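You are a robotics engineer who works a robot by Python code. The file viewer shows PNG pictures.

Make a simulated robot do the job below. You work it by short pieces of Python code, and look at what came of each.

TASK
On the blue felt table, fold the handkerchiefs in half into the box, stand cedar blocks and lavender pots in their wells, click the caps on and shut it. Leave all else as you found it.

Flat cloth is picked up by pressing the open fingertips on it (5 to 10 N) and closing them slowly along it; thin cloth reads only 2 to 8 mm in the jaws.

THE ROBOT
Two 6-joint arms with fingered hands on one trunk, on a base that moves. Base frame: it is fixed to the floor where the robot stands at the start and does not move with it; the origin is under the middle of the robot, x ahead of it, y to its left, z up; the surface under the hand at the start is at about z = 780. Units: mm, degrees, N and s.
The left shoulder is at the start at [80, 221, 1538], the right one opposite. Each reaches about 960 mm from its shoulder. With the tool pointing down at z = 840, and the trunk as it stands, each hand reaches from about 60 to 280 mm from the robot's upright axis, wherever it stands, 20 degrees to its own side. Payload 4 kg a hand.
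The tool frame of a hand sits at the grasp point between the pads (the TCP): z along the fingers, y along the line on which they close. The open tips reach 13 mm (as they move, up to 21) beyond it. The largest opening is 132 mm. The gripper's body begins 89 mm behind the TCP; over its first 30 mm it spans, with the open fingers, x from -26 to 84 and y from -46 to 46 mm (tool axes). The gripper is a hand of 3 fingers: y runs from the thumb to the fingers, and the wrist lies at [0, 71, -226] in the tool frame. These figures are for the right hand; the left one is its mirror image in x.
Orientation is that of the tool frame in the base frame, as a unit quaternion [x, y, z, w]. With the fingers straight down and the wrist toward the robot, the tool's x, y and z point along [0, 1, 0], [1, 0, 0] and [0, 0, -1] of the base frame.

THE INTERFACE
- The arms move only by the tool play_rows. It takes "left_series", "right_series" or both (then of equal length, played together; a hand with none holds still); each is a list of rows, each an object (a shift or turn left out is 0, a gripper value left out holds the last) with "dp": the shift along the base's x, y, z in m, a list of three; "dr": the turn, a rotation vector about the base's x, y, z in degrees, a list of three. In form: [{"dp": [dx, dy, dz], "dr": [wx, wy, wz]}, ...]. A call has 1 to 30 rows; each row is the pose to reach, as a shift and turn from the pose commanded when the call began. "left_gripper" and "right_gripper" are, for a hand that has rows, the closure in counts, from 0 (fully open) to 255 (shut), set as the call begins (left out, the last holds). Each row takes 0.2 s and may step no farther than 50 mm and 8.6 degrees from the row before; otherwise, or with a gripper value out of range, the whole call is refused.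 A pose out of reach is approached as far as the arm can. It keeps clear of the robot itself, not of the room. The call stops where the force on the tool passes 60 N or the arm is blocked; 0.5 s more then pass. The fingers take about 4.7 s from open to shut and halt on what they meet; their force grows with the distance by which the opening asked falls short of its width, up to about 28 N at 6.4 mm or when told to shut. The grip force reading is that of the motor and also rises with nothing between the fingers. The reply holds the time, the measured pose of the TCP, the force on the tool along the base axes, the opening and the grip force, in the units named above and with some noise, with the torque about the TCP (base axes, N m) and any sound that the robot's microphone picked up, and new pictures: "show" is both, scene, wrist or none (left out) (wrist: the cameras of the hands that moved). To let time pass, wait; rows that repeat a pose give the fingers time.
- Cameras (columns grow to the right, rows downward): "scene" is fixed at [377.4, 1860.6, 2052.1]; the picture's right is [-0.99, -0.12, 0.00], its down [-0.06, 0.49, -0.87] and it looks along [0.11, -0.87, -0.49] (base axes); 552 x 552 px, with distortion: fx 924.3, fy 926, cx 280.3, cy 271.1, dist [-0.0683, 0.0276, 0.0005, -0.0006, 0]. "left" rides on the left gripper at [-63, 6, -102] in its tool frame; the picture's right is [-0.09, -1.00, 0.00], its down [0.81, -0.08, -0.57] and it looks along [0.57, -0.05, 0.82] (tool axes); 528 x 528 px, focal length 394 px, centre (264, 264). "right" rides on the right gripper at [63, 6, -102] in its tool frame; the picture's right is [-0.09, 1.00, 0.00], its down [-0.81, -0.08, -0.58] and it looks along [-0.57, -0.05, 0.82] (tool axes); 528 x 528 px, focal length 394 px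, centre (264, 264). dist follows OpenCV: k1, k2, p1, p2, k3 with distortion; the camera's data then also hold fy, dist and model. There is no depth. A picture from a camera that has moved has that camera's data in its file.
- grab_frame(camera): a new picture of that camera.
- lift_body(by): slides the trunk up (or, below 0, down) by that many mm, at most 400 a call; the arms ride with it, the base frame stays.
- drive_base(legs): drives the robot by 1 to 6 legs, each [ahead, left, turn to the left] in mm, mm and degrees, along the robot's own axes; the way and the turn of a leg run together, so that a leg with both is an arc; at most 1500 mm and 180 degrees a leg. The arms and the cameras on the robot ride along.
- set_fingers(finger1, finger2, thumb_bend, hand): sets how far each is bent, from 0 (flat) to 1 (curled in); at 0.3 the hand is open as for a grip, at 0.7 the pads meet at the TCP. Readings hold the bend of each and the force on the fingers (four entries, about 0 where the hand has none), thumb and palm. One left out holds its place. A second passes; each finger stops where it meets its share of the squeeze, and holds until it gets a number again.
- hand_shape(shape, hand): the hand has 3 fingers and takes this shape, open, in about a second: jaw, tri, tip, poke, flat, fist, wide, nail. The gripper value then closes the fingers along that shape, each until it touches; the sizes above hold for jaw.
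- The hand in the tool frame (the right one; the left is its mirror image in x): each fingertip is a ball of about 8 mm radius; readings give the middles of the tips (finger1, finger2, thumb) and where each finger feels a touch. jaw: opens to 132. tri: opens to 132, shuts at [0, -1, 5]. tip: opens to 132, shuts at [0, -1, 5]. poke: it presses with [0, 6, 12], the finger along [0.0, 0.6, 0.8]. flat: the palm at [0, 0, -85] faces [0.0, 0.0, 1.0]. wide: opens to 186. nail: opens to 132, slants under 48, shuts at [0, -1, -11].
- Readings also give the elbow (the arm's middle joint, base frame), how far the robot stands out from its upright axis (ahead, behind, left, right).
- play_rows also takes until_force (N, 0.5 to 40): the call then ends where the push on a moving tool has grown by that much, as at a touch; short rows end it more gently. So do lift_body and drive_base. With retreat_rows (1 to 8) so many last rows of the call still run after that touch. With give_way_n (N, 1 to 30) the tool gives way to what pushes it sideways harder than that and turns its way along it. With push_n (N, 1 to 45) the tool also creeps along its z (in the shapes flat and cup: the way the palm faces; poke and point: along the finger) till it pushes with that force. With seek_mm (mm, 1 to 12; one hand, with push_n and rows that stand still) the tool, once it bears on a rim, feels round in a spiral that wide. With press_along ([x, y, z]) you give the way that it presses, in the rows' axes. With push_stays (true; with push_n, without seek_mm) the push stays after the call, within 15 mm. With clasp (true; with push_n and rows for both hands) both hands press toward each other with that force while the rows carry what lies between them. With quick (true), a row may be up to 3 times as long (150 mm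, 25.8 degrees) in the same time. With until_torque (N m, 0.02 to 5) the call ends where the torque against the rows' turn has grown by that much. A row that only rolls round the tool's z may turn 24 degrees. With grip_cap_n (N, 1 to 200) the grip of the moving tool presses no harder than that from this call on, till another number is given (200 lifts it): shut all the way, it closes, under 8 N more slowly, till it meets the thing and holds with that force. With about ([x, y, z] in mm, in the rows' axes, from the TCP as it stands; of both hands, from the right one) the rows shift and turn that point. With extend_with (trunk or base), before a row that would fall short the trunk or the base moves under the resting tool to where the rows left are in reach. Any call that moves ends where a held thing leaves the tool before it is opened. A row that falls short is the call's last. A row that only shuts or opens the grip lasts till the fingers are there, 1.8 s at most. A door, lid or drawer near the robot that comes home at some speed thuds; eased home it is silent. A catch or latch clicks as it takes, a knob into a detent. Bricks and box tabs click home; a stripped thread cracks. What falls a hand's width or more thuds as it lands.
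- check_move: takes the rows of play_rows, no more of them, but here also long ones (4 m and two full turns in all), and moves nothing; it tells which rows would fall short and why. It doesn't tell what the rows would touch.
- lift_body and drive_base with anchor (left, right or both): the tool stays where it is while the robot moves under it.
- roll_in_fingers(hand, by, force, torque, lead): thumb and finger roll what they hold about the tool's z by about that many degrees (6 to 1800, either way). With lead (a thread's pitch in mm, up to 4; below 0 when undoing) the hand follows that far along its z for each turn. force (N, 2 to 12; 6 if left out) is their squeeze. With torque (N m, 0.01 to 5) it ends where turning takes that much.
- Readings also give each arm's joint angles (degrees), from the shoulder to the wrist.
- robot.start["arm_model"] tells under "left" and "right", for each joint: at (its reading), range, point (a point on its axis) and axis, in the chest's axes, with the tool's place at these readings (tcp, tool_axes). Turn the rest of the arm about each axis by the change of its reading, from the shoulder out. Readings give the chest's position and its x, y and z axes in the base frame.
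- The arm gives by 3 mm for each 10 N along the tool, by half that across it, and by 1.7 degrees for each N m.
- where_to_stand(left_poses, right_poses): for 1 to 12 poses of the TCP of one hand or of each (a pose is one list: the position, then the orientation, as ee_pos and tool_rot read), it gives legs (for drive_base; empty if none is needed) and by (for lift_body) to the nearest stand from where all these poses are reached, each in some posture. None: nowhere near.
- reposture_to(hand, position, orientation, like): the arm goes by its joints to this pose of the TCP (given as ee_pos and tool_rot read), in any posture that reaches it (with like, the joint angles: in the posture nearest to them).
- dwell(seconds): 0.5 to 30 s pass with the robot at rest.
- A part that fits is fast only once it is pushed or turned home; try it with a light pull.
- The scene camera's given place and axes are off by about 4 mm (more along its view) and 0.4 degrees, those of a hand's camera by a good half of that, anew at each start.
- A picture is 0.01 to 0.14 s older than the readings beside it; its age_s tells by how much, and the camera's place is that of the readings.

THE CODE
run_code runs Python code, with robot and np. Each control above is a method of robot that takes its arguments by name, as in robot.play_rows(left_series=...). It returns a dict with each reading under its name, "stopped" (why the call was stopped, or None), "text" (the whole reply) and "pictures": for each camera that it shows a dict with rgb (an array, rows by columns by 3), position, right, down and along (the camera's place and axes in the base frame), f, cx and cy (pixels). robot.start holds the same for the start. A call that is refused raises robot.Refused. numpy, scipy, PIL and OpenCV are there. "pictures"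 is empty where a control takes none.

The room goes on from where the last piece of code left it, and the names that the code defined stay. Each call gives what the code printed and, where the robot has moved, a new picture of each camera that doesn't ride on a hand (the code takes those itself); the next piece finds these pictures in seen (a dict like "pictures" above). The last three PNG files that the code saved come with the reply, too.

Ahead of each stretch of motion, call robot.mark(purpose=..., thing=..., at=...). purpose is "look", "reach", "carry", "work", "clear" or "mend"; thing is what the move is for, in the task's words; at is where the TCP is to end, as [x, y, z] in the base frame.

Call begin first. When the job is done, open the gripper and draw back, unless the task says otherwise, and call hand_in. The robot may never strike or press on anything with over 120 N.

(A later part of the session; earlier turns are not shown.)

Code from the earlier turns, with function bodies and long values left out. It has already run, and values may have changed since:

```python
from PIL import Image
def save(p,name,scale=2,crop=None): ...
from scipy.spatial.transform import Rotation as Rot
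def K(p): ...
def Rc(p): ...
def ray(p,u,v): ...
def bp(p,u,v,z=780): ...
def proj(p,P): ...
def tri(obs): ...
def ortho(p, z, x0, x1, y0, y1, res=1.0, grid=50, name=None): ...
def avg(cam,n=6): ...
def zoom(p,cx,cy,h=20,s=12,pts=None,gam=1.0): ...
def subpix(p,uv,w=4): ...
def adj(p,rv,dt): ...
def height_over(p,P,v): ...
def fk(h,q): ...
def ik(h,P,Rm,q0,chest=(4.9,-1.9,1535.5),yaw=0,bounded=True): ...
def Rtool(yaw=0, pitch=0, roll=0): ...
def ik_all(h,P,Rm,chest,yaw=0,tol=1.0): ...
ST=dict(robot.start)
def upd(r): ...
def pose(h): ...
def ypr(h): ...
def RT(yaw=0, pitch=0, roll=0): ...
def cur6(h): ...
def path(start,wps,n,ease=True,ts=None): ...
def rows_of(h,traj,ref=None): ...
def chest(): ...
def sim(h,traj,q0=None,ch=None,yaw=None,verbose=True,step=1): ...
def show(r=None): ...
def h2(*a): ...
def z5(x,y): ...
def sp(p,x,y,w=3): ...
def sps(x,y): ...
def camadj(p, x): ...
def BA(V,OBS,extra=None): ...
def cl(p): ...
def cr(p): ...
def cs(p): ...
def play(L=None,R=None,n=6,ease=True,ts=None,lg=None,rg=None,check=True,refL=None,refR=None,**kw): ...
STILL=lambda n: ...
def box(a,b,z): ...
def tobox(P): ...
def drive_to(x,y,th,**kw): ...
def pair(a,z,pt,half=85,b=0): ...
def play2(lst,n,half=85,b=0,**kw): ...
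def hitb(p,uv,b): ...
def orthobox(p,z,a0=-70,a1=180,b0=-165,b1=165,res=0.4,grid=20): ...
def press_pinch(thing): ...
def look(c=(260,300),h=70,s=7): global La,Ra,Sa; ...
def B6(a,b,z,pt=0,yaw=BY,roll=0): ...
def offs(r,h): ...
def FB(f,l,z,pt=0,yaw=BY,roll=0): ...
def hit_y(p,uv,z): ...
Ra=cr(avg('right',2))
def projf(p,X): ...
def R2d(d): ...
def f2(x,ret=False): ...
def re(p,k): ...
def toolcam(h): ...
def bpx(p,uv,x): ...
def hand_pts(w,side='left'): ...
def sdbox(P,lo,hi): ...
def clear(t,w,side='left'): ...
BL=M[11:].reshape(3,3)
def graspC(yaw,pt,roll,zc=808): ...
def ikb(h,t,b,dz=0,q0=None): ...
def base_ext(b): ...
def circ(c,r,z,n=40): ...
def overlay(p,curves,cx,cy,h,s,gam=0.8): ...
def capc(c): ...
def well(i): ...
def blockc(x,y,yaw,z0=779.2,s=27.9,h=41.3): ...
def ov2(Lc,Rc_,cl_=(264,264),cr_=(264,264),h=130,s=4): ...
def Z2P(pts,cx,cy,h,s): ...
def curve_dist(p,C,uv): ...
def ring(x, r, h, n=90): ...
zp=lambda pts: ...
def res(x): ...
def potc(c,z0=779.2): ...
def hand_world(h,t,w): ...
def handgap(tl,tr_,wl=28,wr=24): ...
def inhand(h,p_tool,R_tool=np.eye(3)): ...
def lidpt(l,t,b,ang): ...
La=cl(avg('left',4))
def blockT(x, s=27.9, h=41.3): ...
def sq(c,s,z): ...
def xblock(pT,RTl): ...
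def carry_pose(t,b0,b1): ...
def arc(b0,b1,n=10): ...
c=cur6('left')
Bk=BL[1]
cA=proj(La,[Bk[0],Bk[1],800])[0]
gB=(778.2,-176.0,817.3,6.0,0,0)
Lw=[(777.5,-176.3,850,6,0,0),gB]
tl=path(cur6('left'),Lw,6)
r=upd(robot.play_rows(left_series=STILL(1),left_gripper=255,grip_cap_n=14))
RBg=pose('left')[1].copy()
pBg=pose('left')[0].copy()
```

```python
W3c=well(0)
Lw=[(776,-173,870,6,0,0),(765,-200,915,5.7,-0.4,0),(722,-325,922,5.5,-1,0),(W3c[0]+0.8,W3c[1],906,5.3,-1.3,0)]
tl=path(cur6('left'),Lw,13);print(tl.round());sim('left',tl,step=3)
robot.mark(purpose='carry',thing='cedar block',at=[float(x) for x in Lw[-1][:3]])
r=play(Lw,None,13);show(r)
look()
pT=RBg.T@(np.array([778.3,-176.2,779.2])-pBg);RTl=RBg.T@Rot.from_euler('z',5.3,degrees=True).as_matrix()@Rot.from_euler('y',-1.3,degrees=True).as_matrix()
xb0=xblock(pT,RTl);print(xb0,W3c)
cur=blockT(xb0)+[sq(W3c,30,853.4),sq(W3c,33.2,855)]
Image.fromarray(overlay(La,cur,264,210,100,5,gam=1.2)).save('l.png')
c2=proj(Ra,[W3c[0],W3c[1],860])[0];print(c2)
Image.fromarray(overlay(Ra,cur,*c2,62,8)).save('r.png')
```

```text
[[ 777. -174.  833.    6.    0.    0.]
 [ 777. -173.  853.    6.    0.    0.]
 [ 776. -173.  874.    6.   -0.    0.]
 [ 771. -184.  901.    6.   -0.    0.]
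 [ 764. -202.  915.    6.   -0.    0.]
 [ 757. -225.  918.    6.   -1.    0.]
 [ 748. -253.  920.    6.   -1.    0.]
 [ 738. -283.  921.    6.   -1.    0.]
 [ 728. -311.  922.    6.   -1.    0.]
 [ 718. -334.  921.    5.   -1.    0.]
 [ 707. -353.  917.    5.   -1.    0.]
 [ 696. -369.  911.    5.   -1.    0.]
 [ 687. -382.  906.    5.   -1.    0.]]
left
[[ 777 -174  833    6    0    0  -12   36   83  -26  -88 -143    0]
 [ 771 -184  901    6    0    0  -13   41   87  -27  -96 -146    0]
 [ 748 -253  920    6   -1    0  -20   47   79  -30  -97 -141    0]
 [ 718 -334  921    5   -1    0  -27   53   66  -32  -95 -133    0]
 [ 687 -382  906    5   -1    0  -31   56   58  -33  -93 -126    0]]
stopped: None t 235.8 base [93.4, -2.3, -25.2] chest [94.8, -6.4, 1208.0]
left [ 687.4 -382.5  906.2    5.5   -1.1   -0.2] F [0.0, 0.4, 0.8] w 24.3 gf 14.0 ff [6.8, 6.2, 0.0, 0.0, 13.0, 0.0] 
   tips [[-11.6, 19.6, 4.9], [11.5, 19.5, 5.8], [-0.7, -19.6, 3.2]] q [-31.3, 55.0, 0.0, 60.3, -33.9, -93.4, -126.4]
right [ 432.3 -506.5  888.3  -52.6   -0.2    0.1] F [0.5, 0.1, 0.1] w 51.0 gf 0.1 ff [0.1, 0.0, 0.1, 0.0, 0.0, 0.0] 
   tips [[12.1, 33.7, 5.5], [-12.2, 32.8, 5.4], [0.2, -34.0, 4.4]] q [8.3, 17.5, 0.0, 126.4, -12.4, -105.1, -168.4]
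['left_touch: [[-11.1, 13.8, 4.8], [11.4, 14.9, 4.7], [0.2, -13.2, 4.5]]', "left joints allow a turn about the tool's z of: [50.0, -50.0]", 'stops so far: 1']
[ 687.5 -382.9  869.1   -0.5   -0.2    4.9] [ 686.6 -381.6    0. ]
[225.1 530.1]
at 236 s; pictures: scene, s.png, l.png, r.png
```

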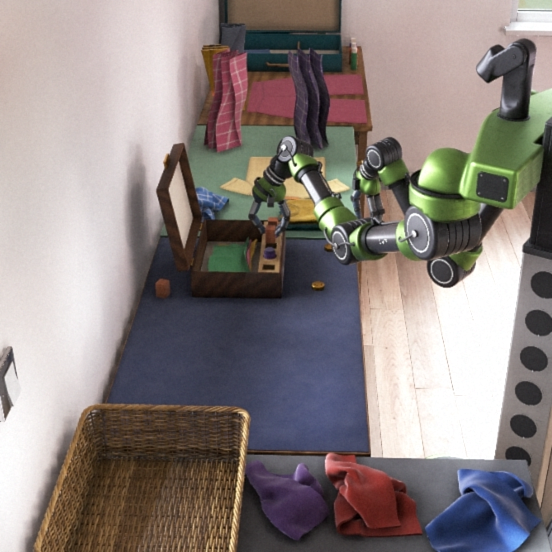

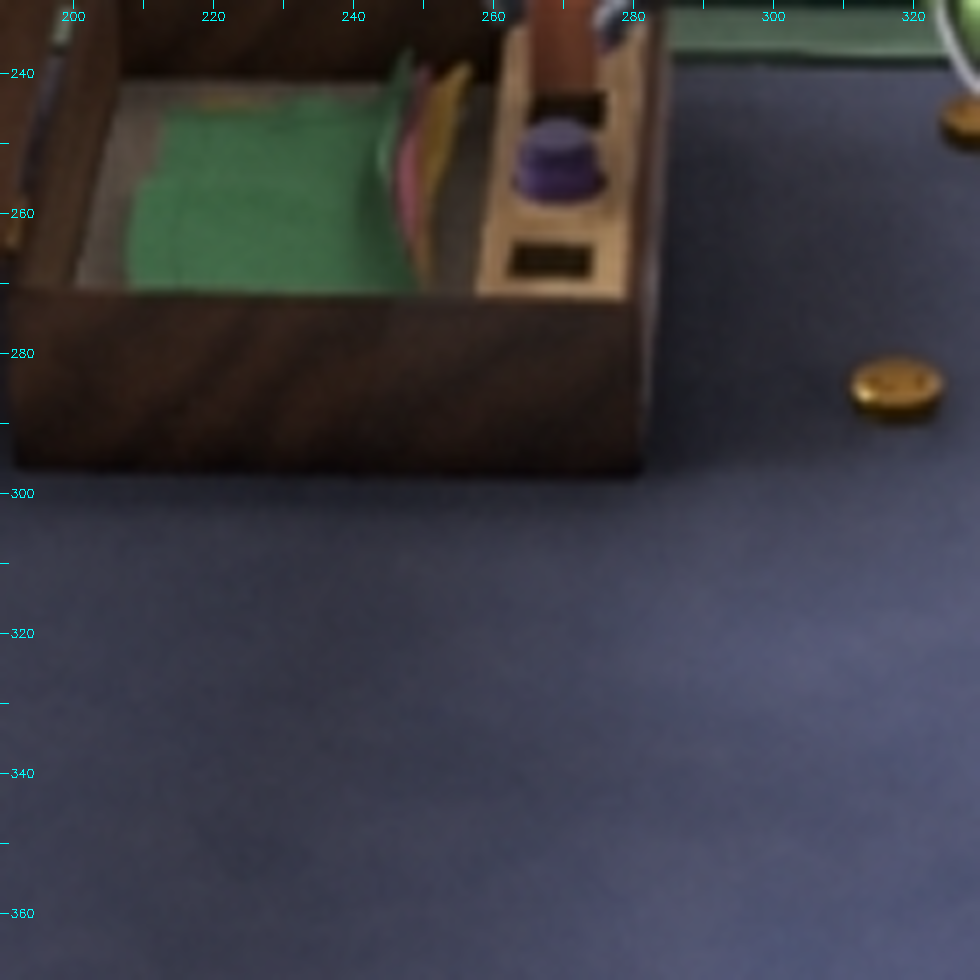

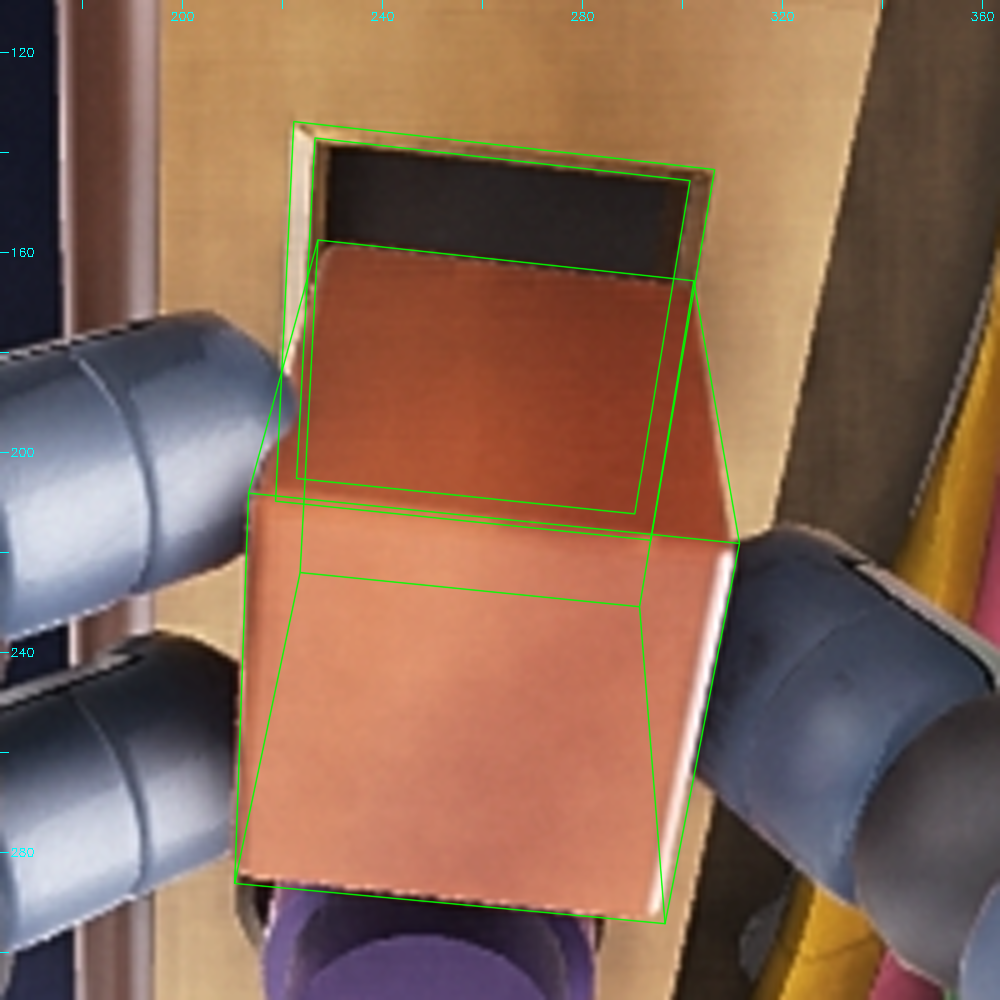

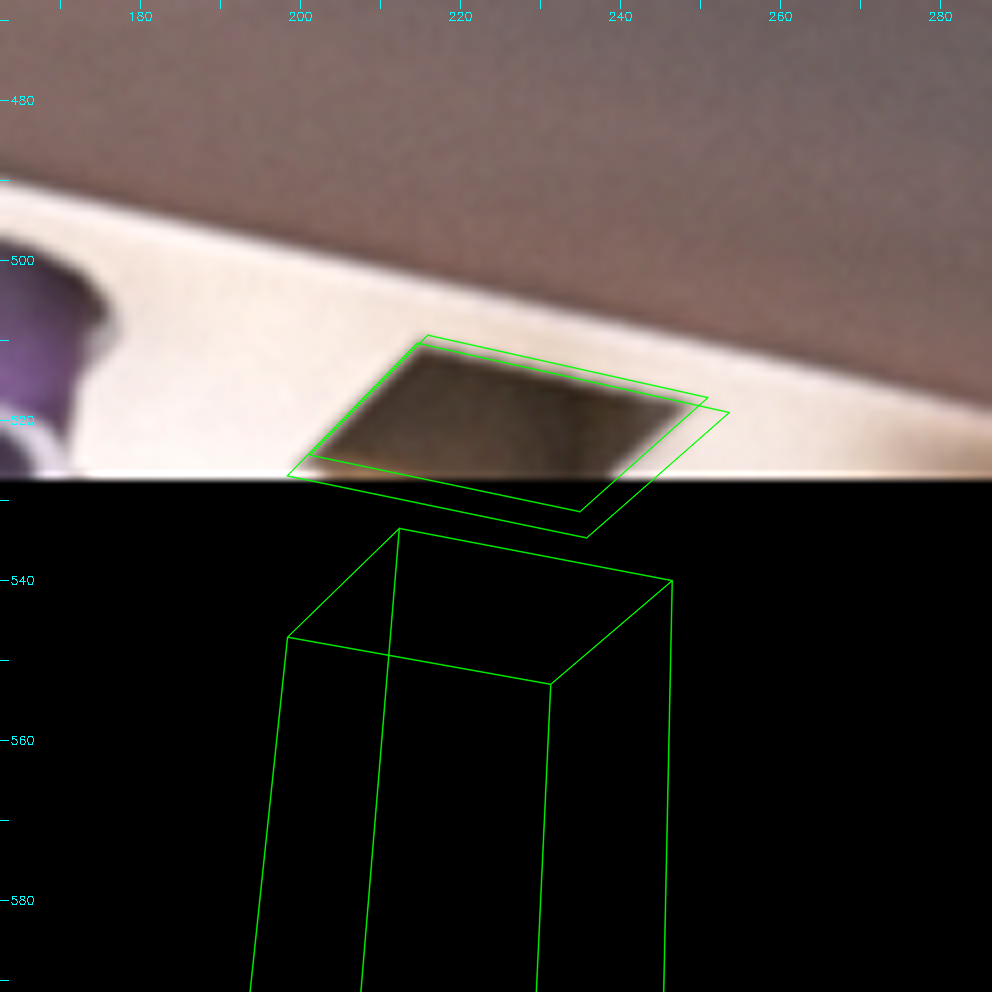

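```python
robot.mark(purpose='carry',thing='cedar block',at=[686.5,-381.5,872.])
r=play([(686.5,-381.5,897,5.3,-1.1,0),(686.5,-381.5,872,5.3,-1.1,0)],None,7,ease=False,ts=[0,2,7],until_force=4);show(r)
look()
```

```text
stopped: None t 237.8 base [93.4, -2.2, -25.2] chest [94.8, -6.3, 1208.1]
left [ 686.6 -381.5  872.4    5.2   -1.4   -0.2] F [0.0, 0.5, 0.1] w 24.3 gf 13.8 ff [6.9, 6.2, 0.1, 0.1, 13.2, 0.0] 
   tips [[-11.6, 19.6, 4.9], [11.5, 19.5, 5.8], [-0.7, -19.6, 3.2]] q [-31.2, 52.8, 0.0, 58.7, -33.3, -90.4, -124.7]
right [ 432.4 -506.5  888.4  -52.6   -0.2    0.1] F [0.5, -0.1, 0.0] w 51.0 gf 0.2 ff [0.0, 0.0, 0.1, 0.1, 0.0, 0.0] 
   tips [[12.1, 33.7, 5.5], [-12.2, 32.8, 5.4], [0.2, -34.0, 4.4]] q [8.3, 17.5, 0.0, 126.4, -12.4, -105.1, -168.4]
['left_touch: [[-11.9, 13.5, 4.7], [12.4, 15.2, 4.6], [-0.2, -13.5, 4.3]]', "left joints allow a turn about the tool's z of: [50.0, -40.0]", 'stops so far: 1']
at 238 s; pictures: scene, l.png, r.png, s.png
```

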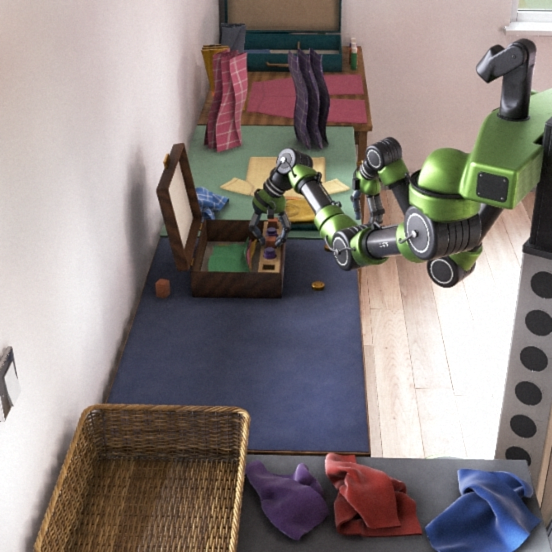

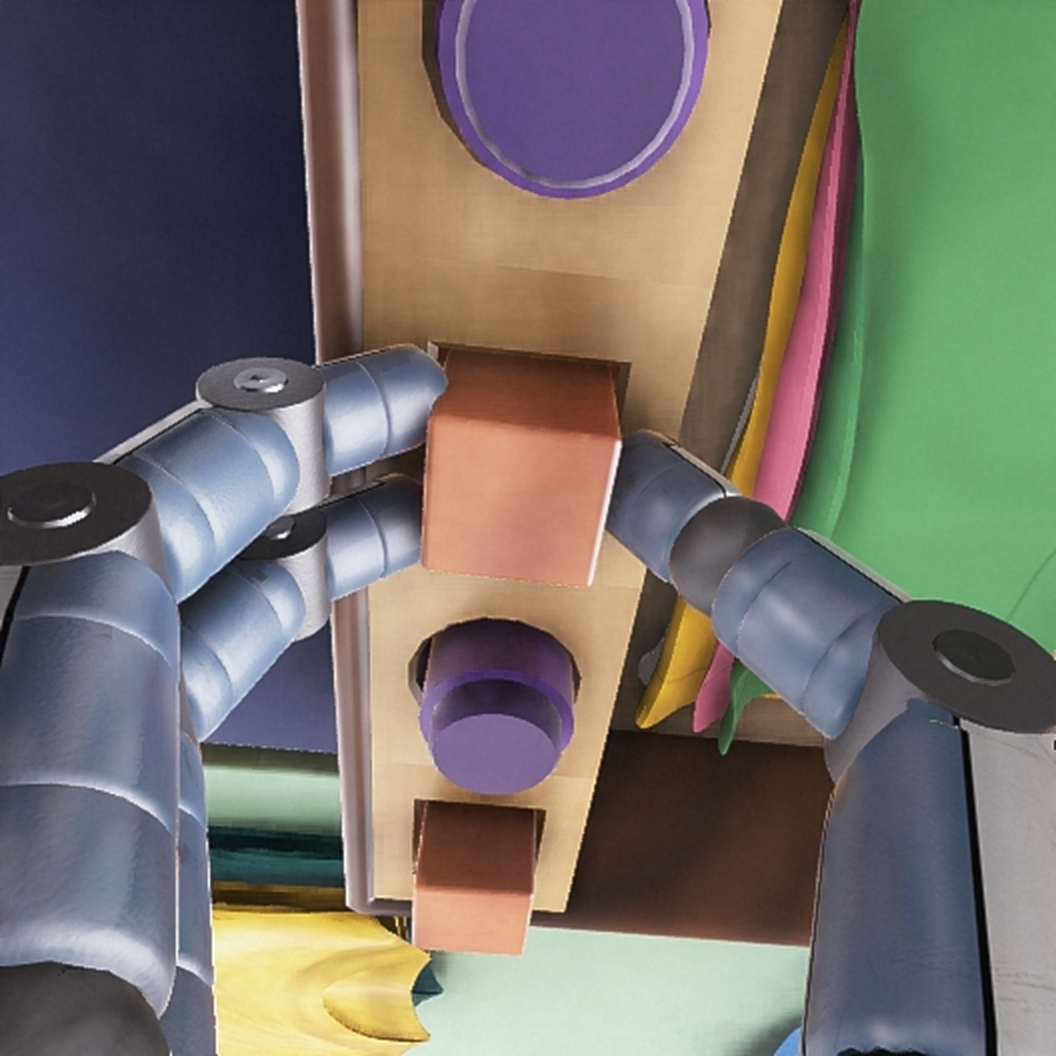

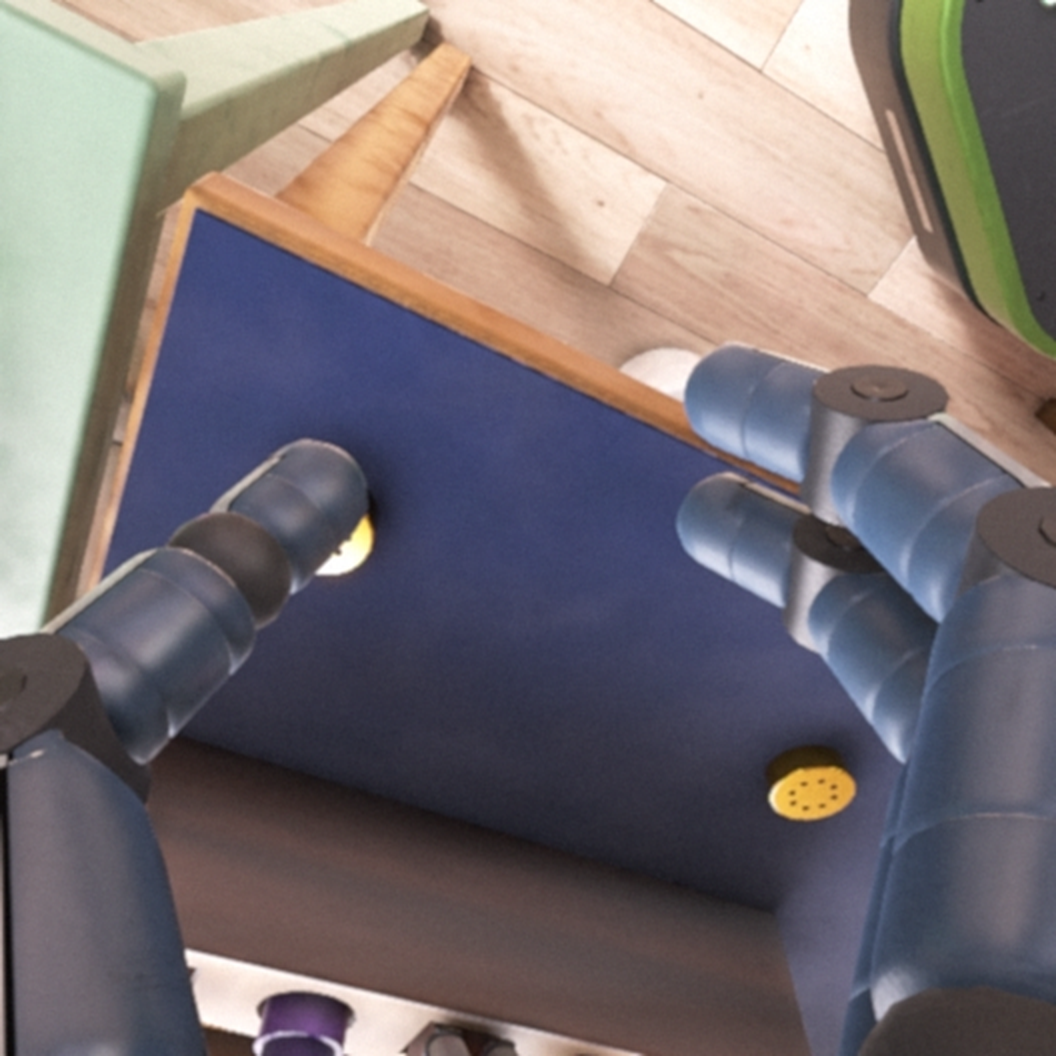

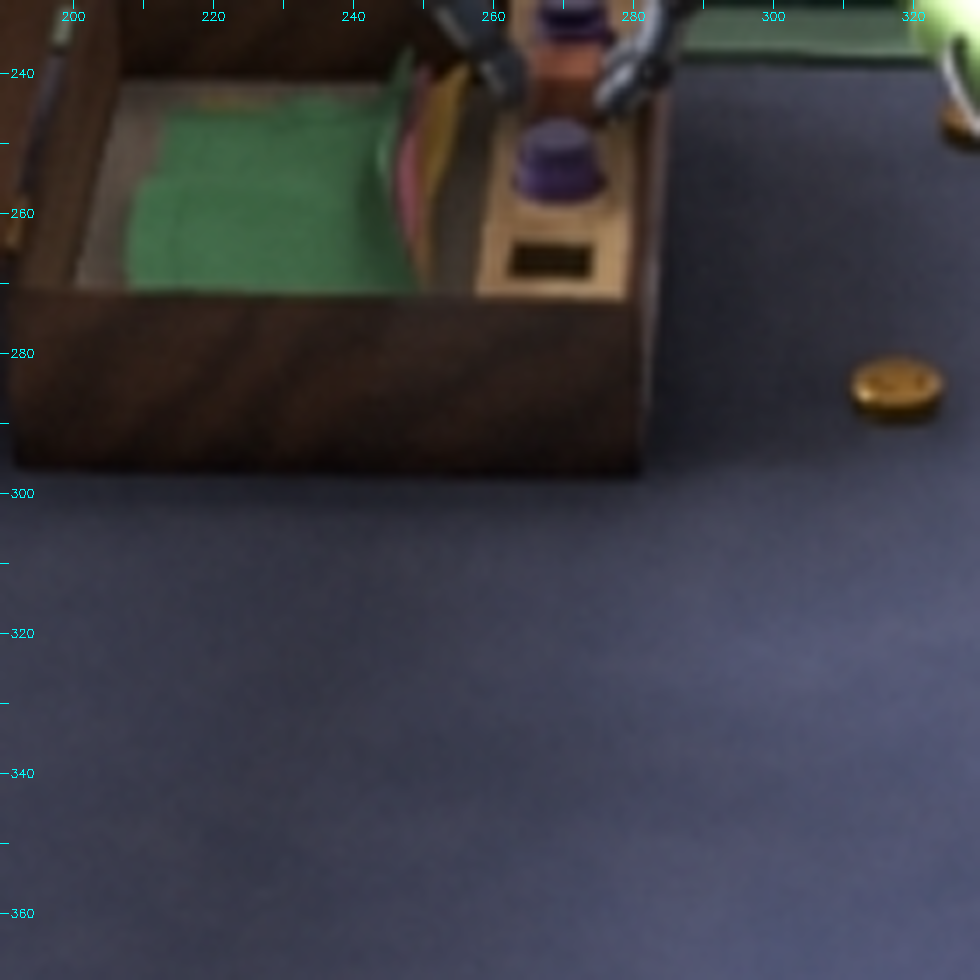

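```python
Ck=BL[2].copy()
def clearC(t,w):
    d=clear(t,w);H=hand_pts(w);P=np.array(t[:3])+H[:,:3]@RT(*t[3:]).T
    q=np.c_[(P[:,:2]-Ck[:2])@R2d(Ck[2]),P[:,2]]
    d['block']=round((sdbox(q,[-14,-14,779],[14,14,820.4])-H[:,3]).min(),1);return {k:float(v) for k,v in d.items()}
def tipsW(t,w):
    tt=w/2+8;return np.array(t[:3])+np.array([[-12,tt,5],[12,tt,5],[0,-tt,3.7]])@RT(*t[3:]).T
def inblock(P): return np.c_[(P[:,:2]-Ck[:2])@R2d(Ck[2]),P[:,2]-779.2]
for yaw,pt,ro,zc in[(-11.5,15.5,-25,808),(-14.4,15.5,-25,809.5),(-11.5,14,-25,810),(-8,14,-25,810),(-14.4,13,-22,810),(-14.4,13,-28,810)]:
    g=graspC(yaw,pt,ro,zc);print((yaw,pt,ro,zc),clearC(g,40),ikb('left',g,ST['robot x, y, heading'],-88));print(inblock(tipsW(g,27)).round(1).tolist())
```

```text
(-11.5, 15.5, -25, 808) {'wall': 6.6, 'box': 17.1, 'lid': 9.4, 'table': 6.9, 'block': 3.0} ([2, 48, 49, 14, -38, -168], np.float64(0.0))
[[-19.8, 9.7, 17.7], [-21.4, -12.2, 27.5], [20.5, 1.4, 35.2]]
(-14.4, 15.5, -25, 809.5) {'wall': 6.2, 'box': 19.5, 'lid': 10.9, 'table': 8.4, 'block': 2.5} ([2, 48, 49, 17, -39, -172], np.float64(2.9))
[[-19.2, 10.7, 19.2], [-21.9, -11.1, 29.0], [20.5, 0.3, 36.7]]
(-11.5, 14, -25, 810) {'wall': 5.2, 'box': 17.7, 'lid': 7.5, 'table': 9.6, 'block': 3.3} ([2, 49, 48, 14, -40, -168], np.float64(0.0))
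[[-20.0, 9.7, 20.2], [-21.4, -12.2, 30.1], [20.6, 1.4, 36.7]]
(-8, 14, -25, 810) {'wall': 5.7, 'box': 14.7, 'lid': 4.6, 'table': 9.6, 'block': 3.4} ([1, 48, 50, 8, -40, -161], np.float64(0.0))
[[-20.6, 8.4, 20.2], [-20.6, -13.5, 30.1], [20.5, 2.6, 36.7]]
(-14.4, 13, -22, 810) {'wall': 4.9, 'box': 18.6, 'lid': 6.9, 'table': 10.6, 'block': 3.2} ([2, 51, 45, 14, -41, -171], np.float64(0.0))
[[-19.8, 10.9, 21.1], [-21.9, -11.3, 29.9], [20.8, 0.3, 36.4]]
(-14.4, 13, -28, 810) {'wall': 3.0, 'box': 22.0, 'lid': 10.4, 'table': 9.5, 'block': 2.9} ([3, 50, 46, 20, -40, -172], np.float64(6.1))
[[-19.6, 10.4, 20.0], [-22.1, -10.8, 31.0], [20.8, 0.4, 36.3]]
at 238 s; pictures: none, as the robot has not moved
```

```python
gC=np.array(graspC(-11.5,15.3,-25,809.5))+[0.2,1,0,0,0,0]
print(gC.round(1),clearC(gC,40))
from scipy.optimize import minimize
for dz in(6,12,18,24,32,45,60):
    best=max(((min(clearC(gC+[dx,dy,dz,0,0,0],40).values()),dx,dy) for dx in np.arange(-24,6,1.5) for dy in np.arange(0,dz*1.0+1,3)))
    print(dz,best,clearC(gC+[best[1],best[2],dz,0,0,0],40))
```

```text
[ 954.8 -207.3  813.4  -11.5   15.3  -25. ] {'wall': 6.1, 'box': 18.0, 'lid': 9.3, 'table': 8.5, 'block': 3.1}
6 (3.4, np.float64(1.5), np.float64(6.0)) {'wall': 4.1, 'box': 22.9, 'lid': 10.9, 'table': 14.5, 'block': 3.4}
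12 (4.8, np.float64(0.0), np.float64(6.0)) {'wall': 5.6, 'box': 21.7, 'lid': 7.7, 'table': 20.5, 'block': 4.8}
18 (7.3, np.float64(-3.0), np.float64(9.0)) {'wall': 8.3, 'box': 21.2, 'lid': 7.3, 'table': 26.5, 'block': 7.3}
24 (13.4, np.float64(-10.5), np.float64(24.0)) {'wall': 14.6, 'box': 25.5, 'lid': 15.5, 'table': 32.5, 'block': 13.4}
32 (16.2, np.float64(-24.0), np.float64(30.0)) {'wall': 27.6, 'box': 22.3, 'lid': 16.2, 'table': 40.5, 'block': 21.7}
45 (26.3, np.float64(-24.0), np.float64(45.0)) {'wall': 26.3, 'box': 34.7, 'lid': 26.8, 'table': 53.5, 'block': 39.9}
60 (26.3, np.float64(-24.0), np.float64(45.0)) {'wall': 26.3, 'box': 35.5, 'lid': 26.8, 'table': 68.5, 'block': 53.2}
at 238 s; pictures: none, as the robot has not moved
```

```python
HC=gC+[-24,42,42,0,0,0]
Lw=[(689,-378,905,5,-1,-1),(735,-235,930,0,5,-11),(845,-155,900,-8,12,-22),tuple(HC)]
tl=path(cur6('left')+[0,0,2,0,0,0],Lw,15,ts=[0,2.2,7,11,14.5]);sim('left',tl,step=2);print([min(clearC(t,40).values()) for t in tl])
print(np.linalg.norm(np.diff(tl[:,:3],axis=0),axis=1).round())
assert min(min(clearC(t,40).values()) for t in tl[1:])>15
robot.mark(purpose='clear',thing='cedar block',at=[686.5,-381.5,874.5])
c=cur6('left')
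r=play([tuple(c+[0,0,0.5,0,0,0]),tuple(c+[0,0,2,0,0,0])],None,2,ease=False,ts=[0,1,2],lg=178)
robot.mark(purpose='reach',thing='cedar block',at=[float(x) for x in HC[:3]])
r=play(Lw,None,15,ts=[0,2.2,7,11,14.5]);show(r)
look(c=(190,260))
cur=blockc(*Ck)+[np.array([box(312.5,b,779.2) for b in(60,260)])]+[np.array([lidpt(l,t,158,100) for l,t in[(0,0),(100,0),(100,31),(0,31),(0,0)]])]
Image.fromarray(overlay(La,cur,264,264,264,2)).save('l.png')
cA=proj(La,[Ck[0],Ck[1],800])[0]
Image.fromarray(overlay(La,cur,*cA,62,8)).save('r.png')
```

```text
left
[[ 687 -381  885    5   -1    0  -31   54   57  -33  -91 -125    0]
 [ 689 -378  906    5   -1   -1  -31   55   60  -33  -93 -127    0]
 [ 702 -328  921    4    1   -4  -27   47   77  -31  -95 -134    0]
 [ 730 -244  930    0    4  -10  -19   38   96  -23  -94 -143    0]
 [ 785 -183  920   -4    9  -17   -7   33  101   -9  -83 -150    0]
 [ 851 -155  898   -8   12  -22    1   34   92    4  -70 -158    0]
 [ 897 -157  876  -10   14  -24    4   37   80   11  -60 -164    0]
 [ 931 -165  855  -12   15  -25    5   41   69   15  -52 -168    0]]
[12.9, 24.3, 33.8, 41.1, 47.5, 52.0, 53.6, 52.8, 51.9, 48.0, 37.5, 34.1, 31.7, 29.5, 24.1]
[12. 10. 18. 36. 46. 44. 38. 46. 43. 32. 27. 25. 22. 18.]
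stopped: None t 243.0 base [93.4, -2.2, -25.2] chest [95.6, -5.1, 1208.0]
left [ 931.  -164.   856.3  -11.4   15.3  -24.9] F [0.6, 0.7, 0.8] w 39.4 gf 0.0 ff [0.1, 0.0, 0.1, 0.1, 0.1, 0.0] 
   tips [[-11.6, 28.3, 5.9], [11.7, 28.3, 4.8], [1.3, -29.2, 3.9]] q [5.3, 40.5, 0.0, 70.9, 14.4, -52.9, -167.6]
right [ 432.8 -505.7  888.6  -52.6   -0.1    0.1] F [0.3, 0.3, 0.0] w 51.0 gf 0.0 ff [0.1, 0.1, 0.1, 0.0, 0.0, 0.0] 
   tips [[12.1, 33.7, 5.5], [-12.2, 32.8, 5.4], [0.2, -34.0, 4.4]] q [8.3, 17.5, 0.0, 126.4, -12.4, -105.1, -168.4]
["left joints allow a turn about the tool's z of: [0.0, -120.0]", 'stops so far: 1']
at 243 s; pictures: scene, s.png, l.png, r.png
```

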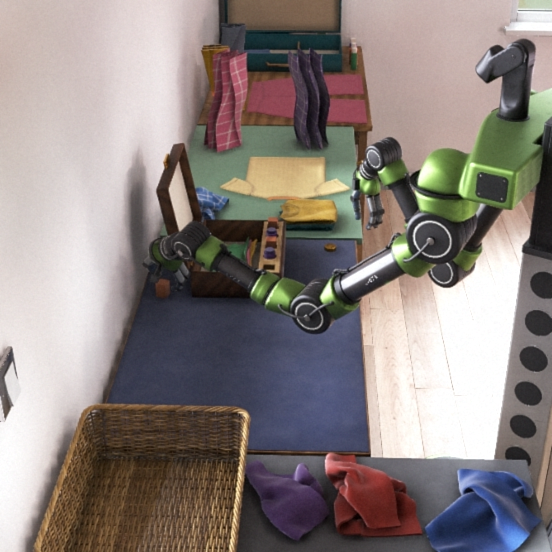

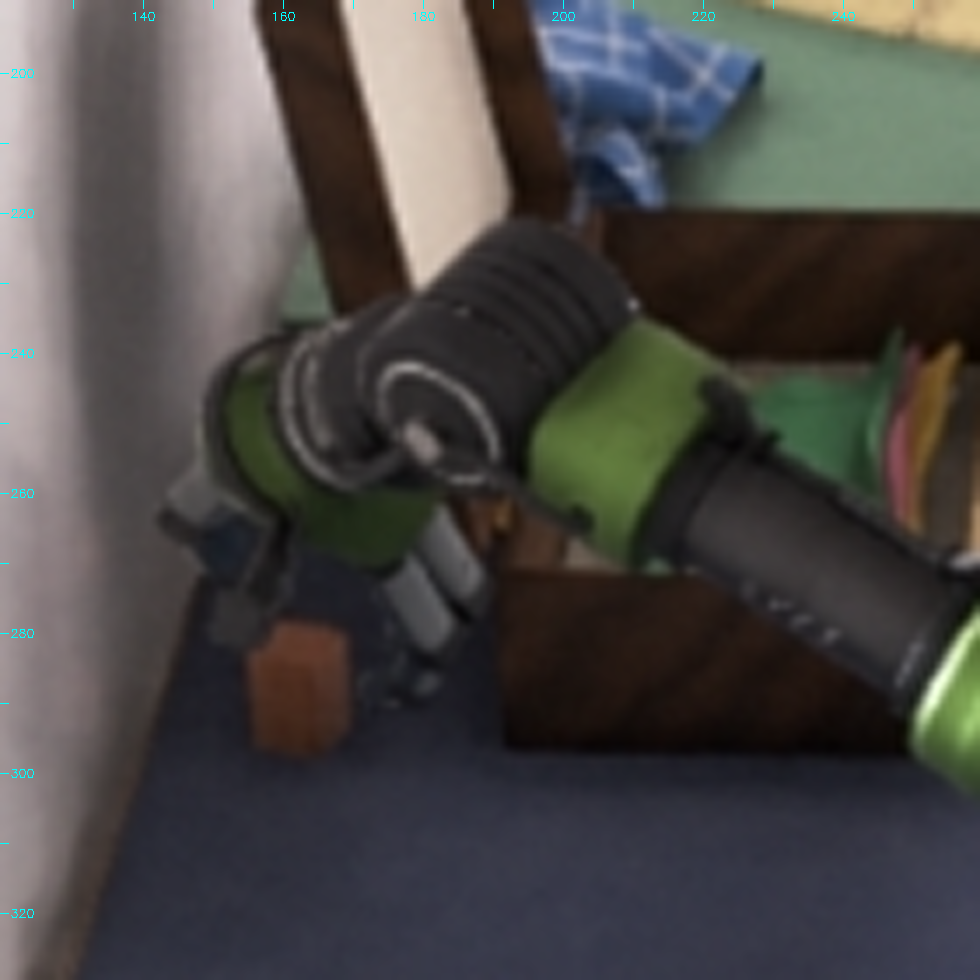

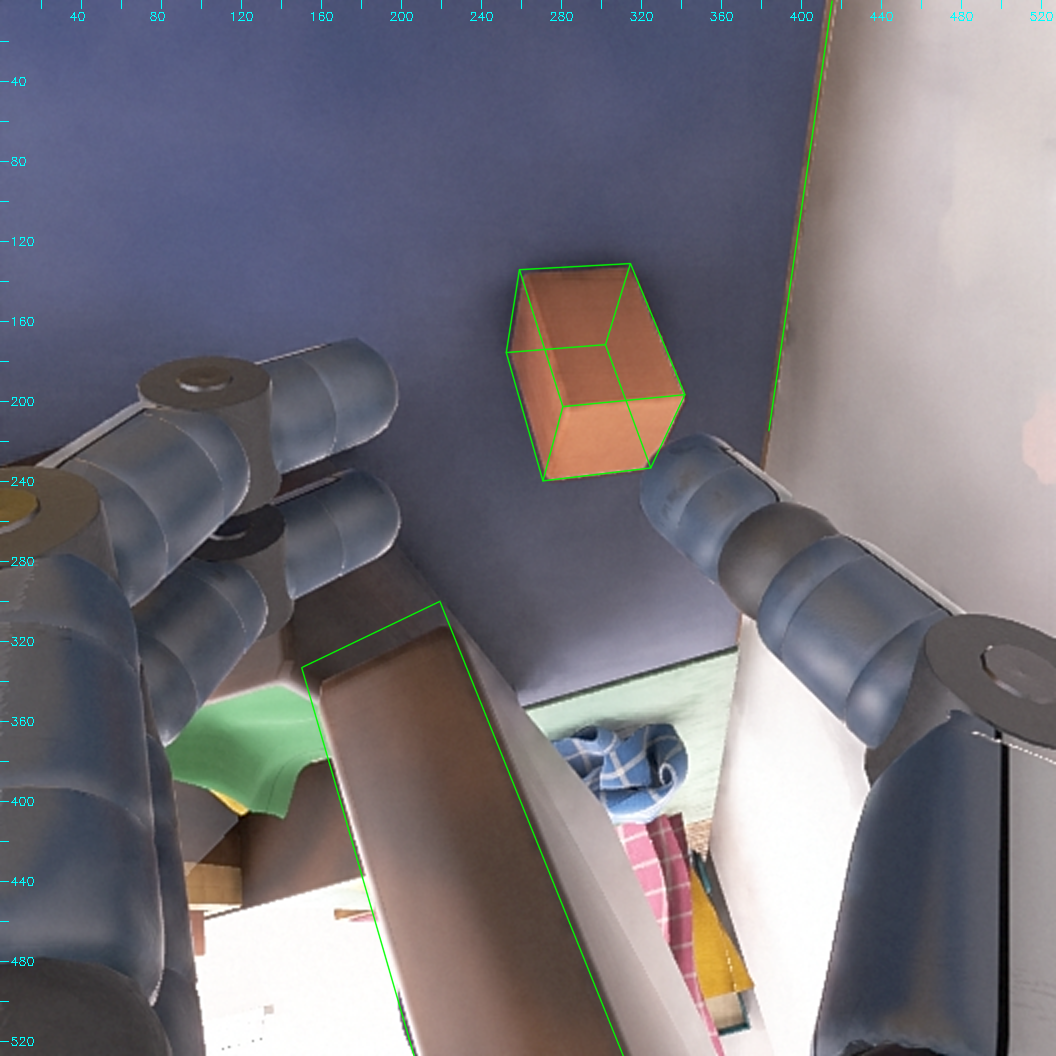

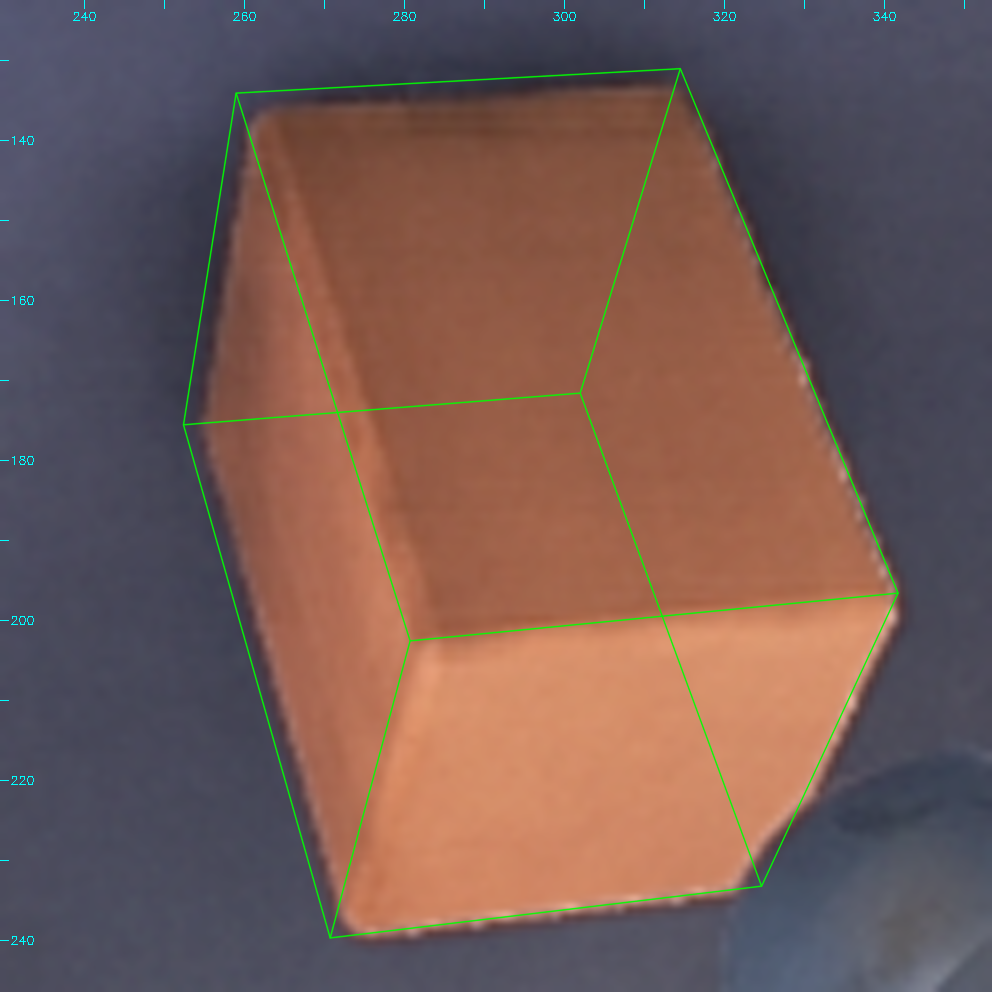

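```python
Ck[:2]+=[0.3,-0.4];gC=gC+[0.3,-0.4,0,0,0,0]
App=[tuple(gC+[dx,dy,dz,0,0,0]) for dx,dy,dz in[(-10.5,24,25),(-2.5,11,16),(0.5,4.5,8),(0,0,0)]]
tl=path(cur6('left'),App,9,ease=False);print([min(clearC(t,39.4).values()) for t in tl])
robot.mark(purpose='reach',thing='cedar block',at=[float(x) for x in gC[:3]])
r=play(App,None,9,ease=False,until_force=5);show(r)
look(c=(190,260))
cur=blockc(*Ck);Image.fromarray(overlay(La,cur,264,230,125,4)).save('r.png')
```

```text
[20.9, 17.4, 15.4, 14.1, 9.2, 6.0, 4.2, 3.1, 2.8]
stopped: None t 246.3 base [93.4, -2.2, -25.2] chest [95.6, -5.3, 1208.1]
left [ 955.6 -207.9  813.2  -11.3   15.5  -24.9] F [-0.2, 0.8, 0.4] w 39.4 gf 0.0 ff [0.0, 0.1, 0.0, 0.0, 0.1, 0.0] 
   tips [[-11.6, 28.3, 5.9], [11.7, 28.3, 4.8], [1.3, -29.2, 3.9]] q [2.4, 46.9, 0.0, 51.9, 14.0, -39.8, -168.1]
right [ 432.7 -505.8  888.6  -52.6   -0.2    0.1] F [0.6, 0.5, 0.2] w 51.0 gf 0.1 ff [0.0, 0.0, 0.0, 0.0, 0.0, 0.1] 
   tips [[12.1, 33.7, 5.5], [-12.2, 32.8, 5.4], [0.2, -34.0, 4.4]] q [8.3, 17.5, 0.0, 126.4, -12.4, -105.1, -168.4]
["left joints allow a turn about the tool's z of: [0.0, -70.0]", 'stops so far: 1']
at 246 s; pictures: scene, l.png, s.png, r.png
```

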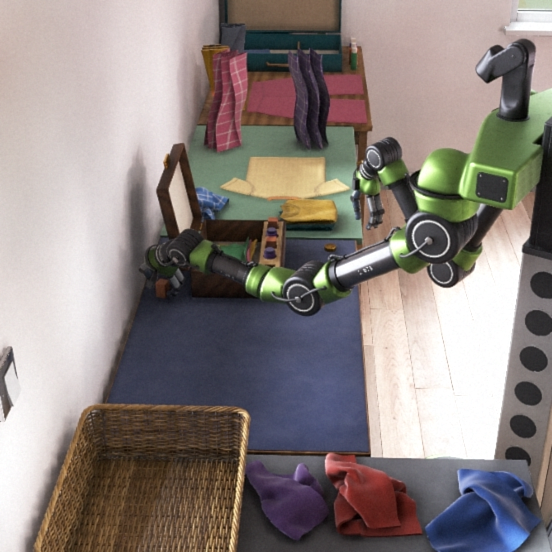

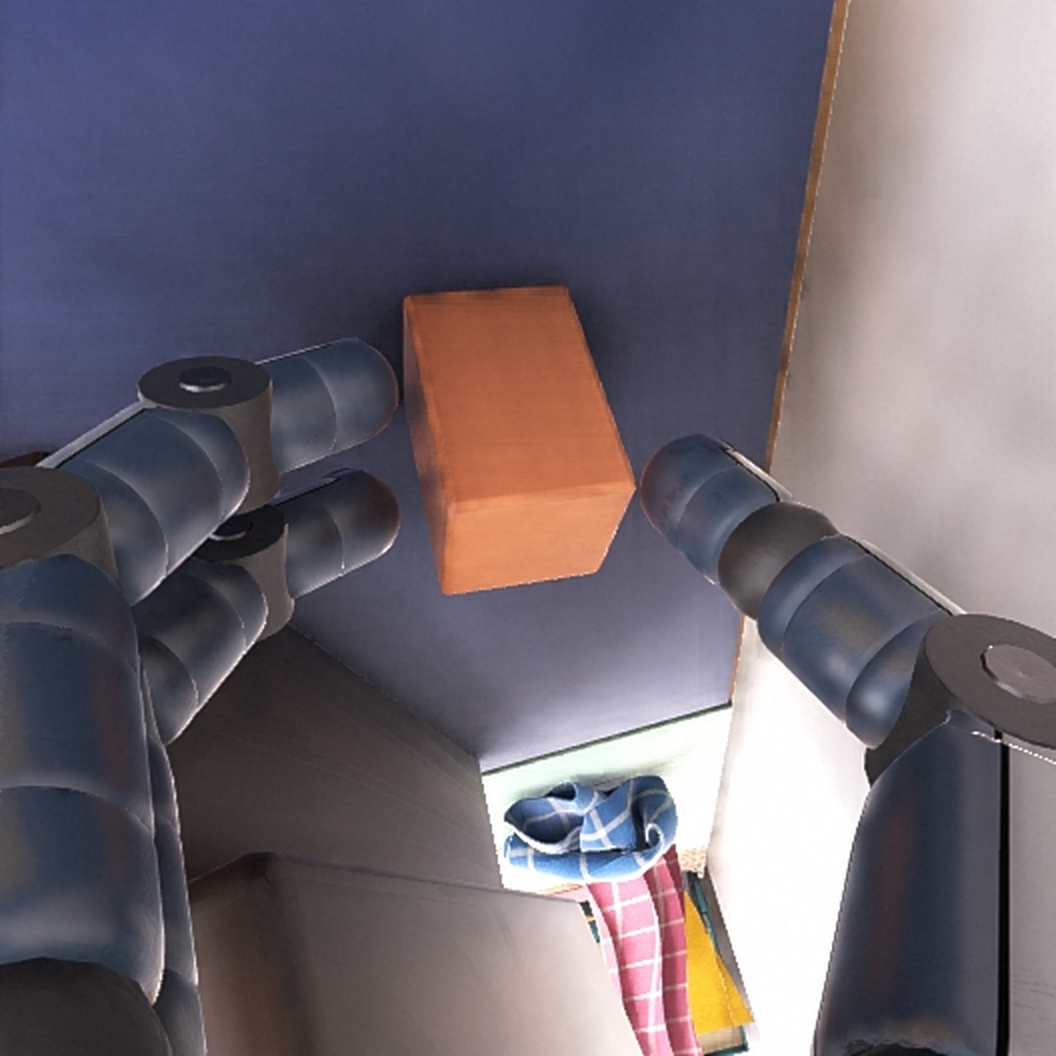

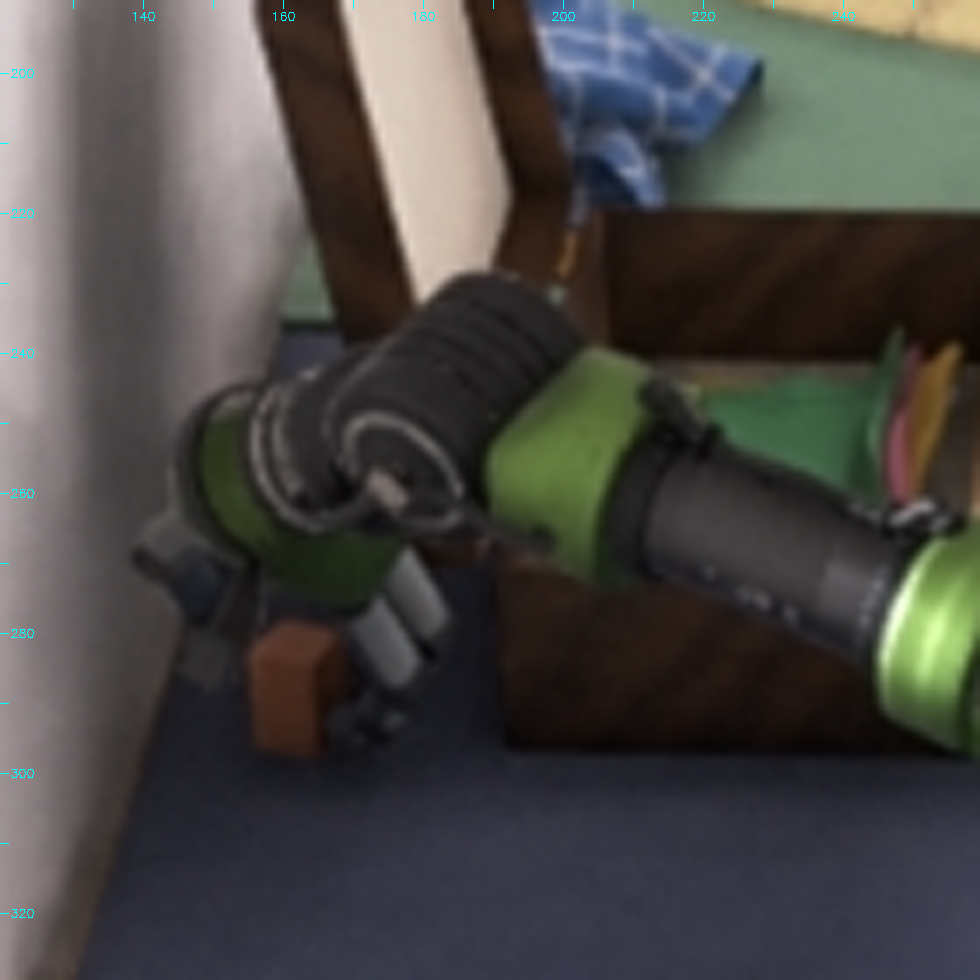

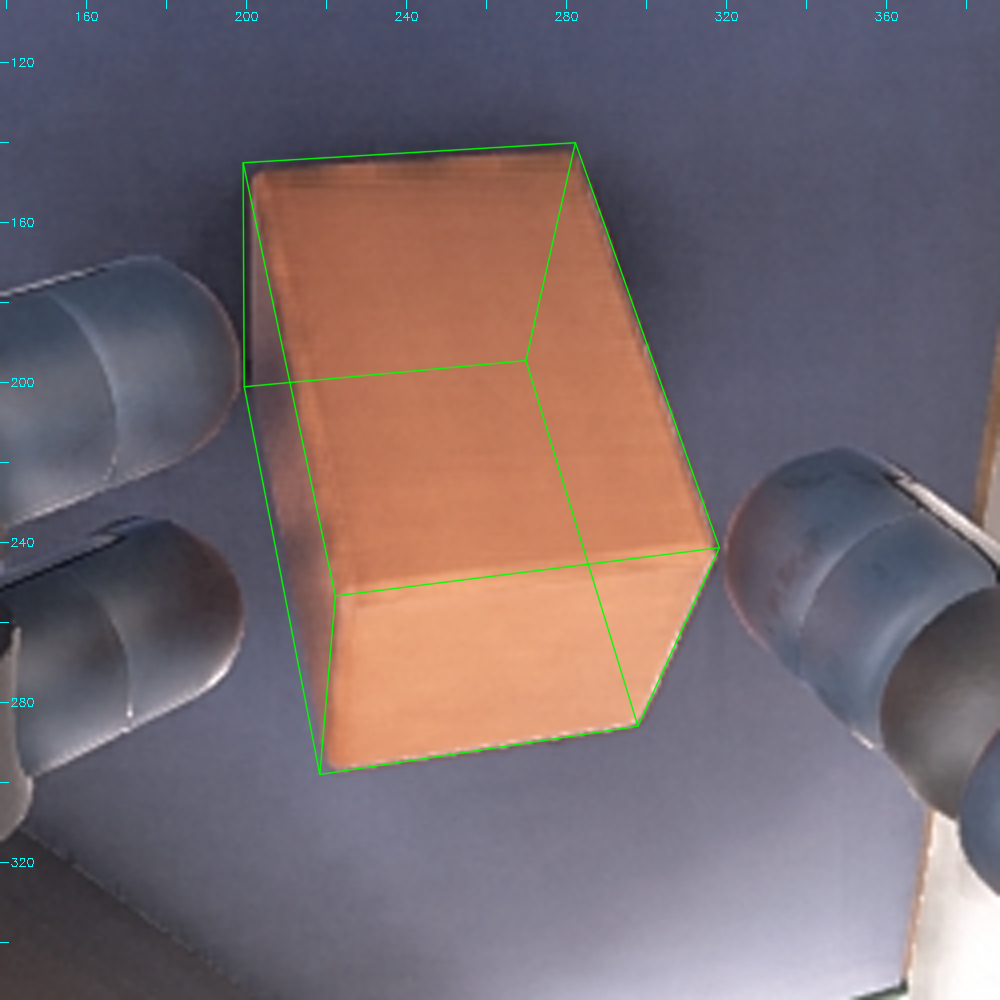

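```python
r=upd(robot.play_rows(left_series=STILL(1),left_gripper=255,grip_cap_n=12));show(r)
look(c=(190,260))
RCg=pose('left')[1].copy();pCg=pose('left')[0].copy()
Image.fromarray(overlay(La,cur,264,230,125,4)).save('r.png')
```

```text
stopped: None t 247.7 base [93.4, -2.2, -25.2] chest [95.5, -5.3, 1208.1]
left [ 955.4 -208.   813.   -11.3   15.5  -24.9] F [-0.1, 0.8, 0.6] w 27.0 gf 11.2 ff [5.7, 5.1, 0.0, 0.0, 10.4, 0.0] 
   tips [[-12.0, 20.1, 4.9], [12.8, 20.7, 5.3], [0.6, -21.2, 3.5]] q [2.4, 46.8, 0.0, 51.9, 14.0, -39.8, -168.1]
right [ 432.7 -505.8  888.7  -52.6   -0.2    0.1] F [0.6, 0.2, 0.0] w 51.0 gf 0.0 ff [0.1, 0.0, 0.1, 0.0, 0.1, 0.1] 
   tips [[12.1, 33.7, 5.5], [-12.2, 32.8, 5.4], [0.2, -34.0, 4.4]] q [8.3, 17.5, 0.0, 126.4, -12.4, -105.1, -168.4]
['left_mean force: [-0.09, 0.8, 0.62]', 'left_touch: [[-12.2, 15.2, 5.2], [12.1, 14.4, 6.1], [-0.4, -13.7, 2.2]]', 'right_mean force: [0.4, 0.48, 0.05]', "left joints allow a turn about the tool's z of: [0.0, -70.0]", 'stops so far: 1']
at 248 s; pictures: scene, l.png, s.png, r.png
```

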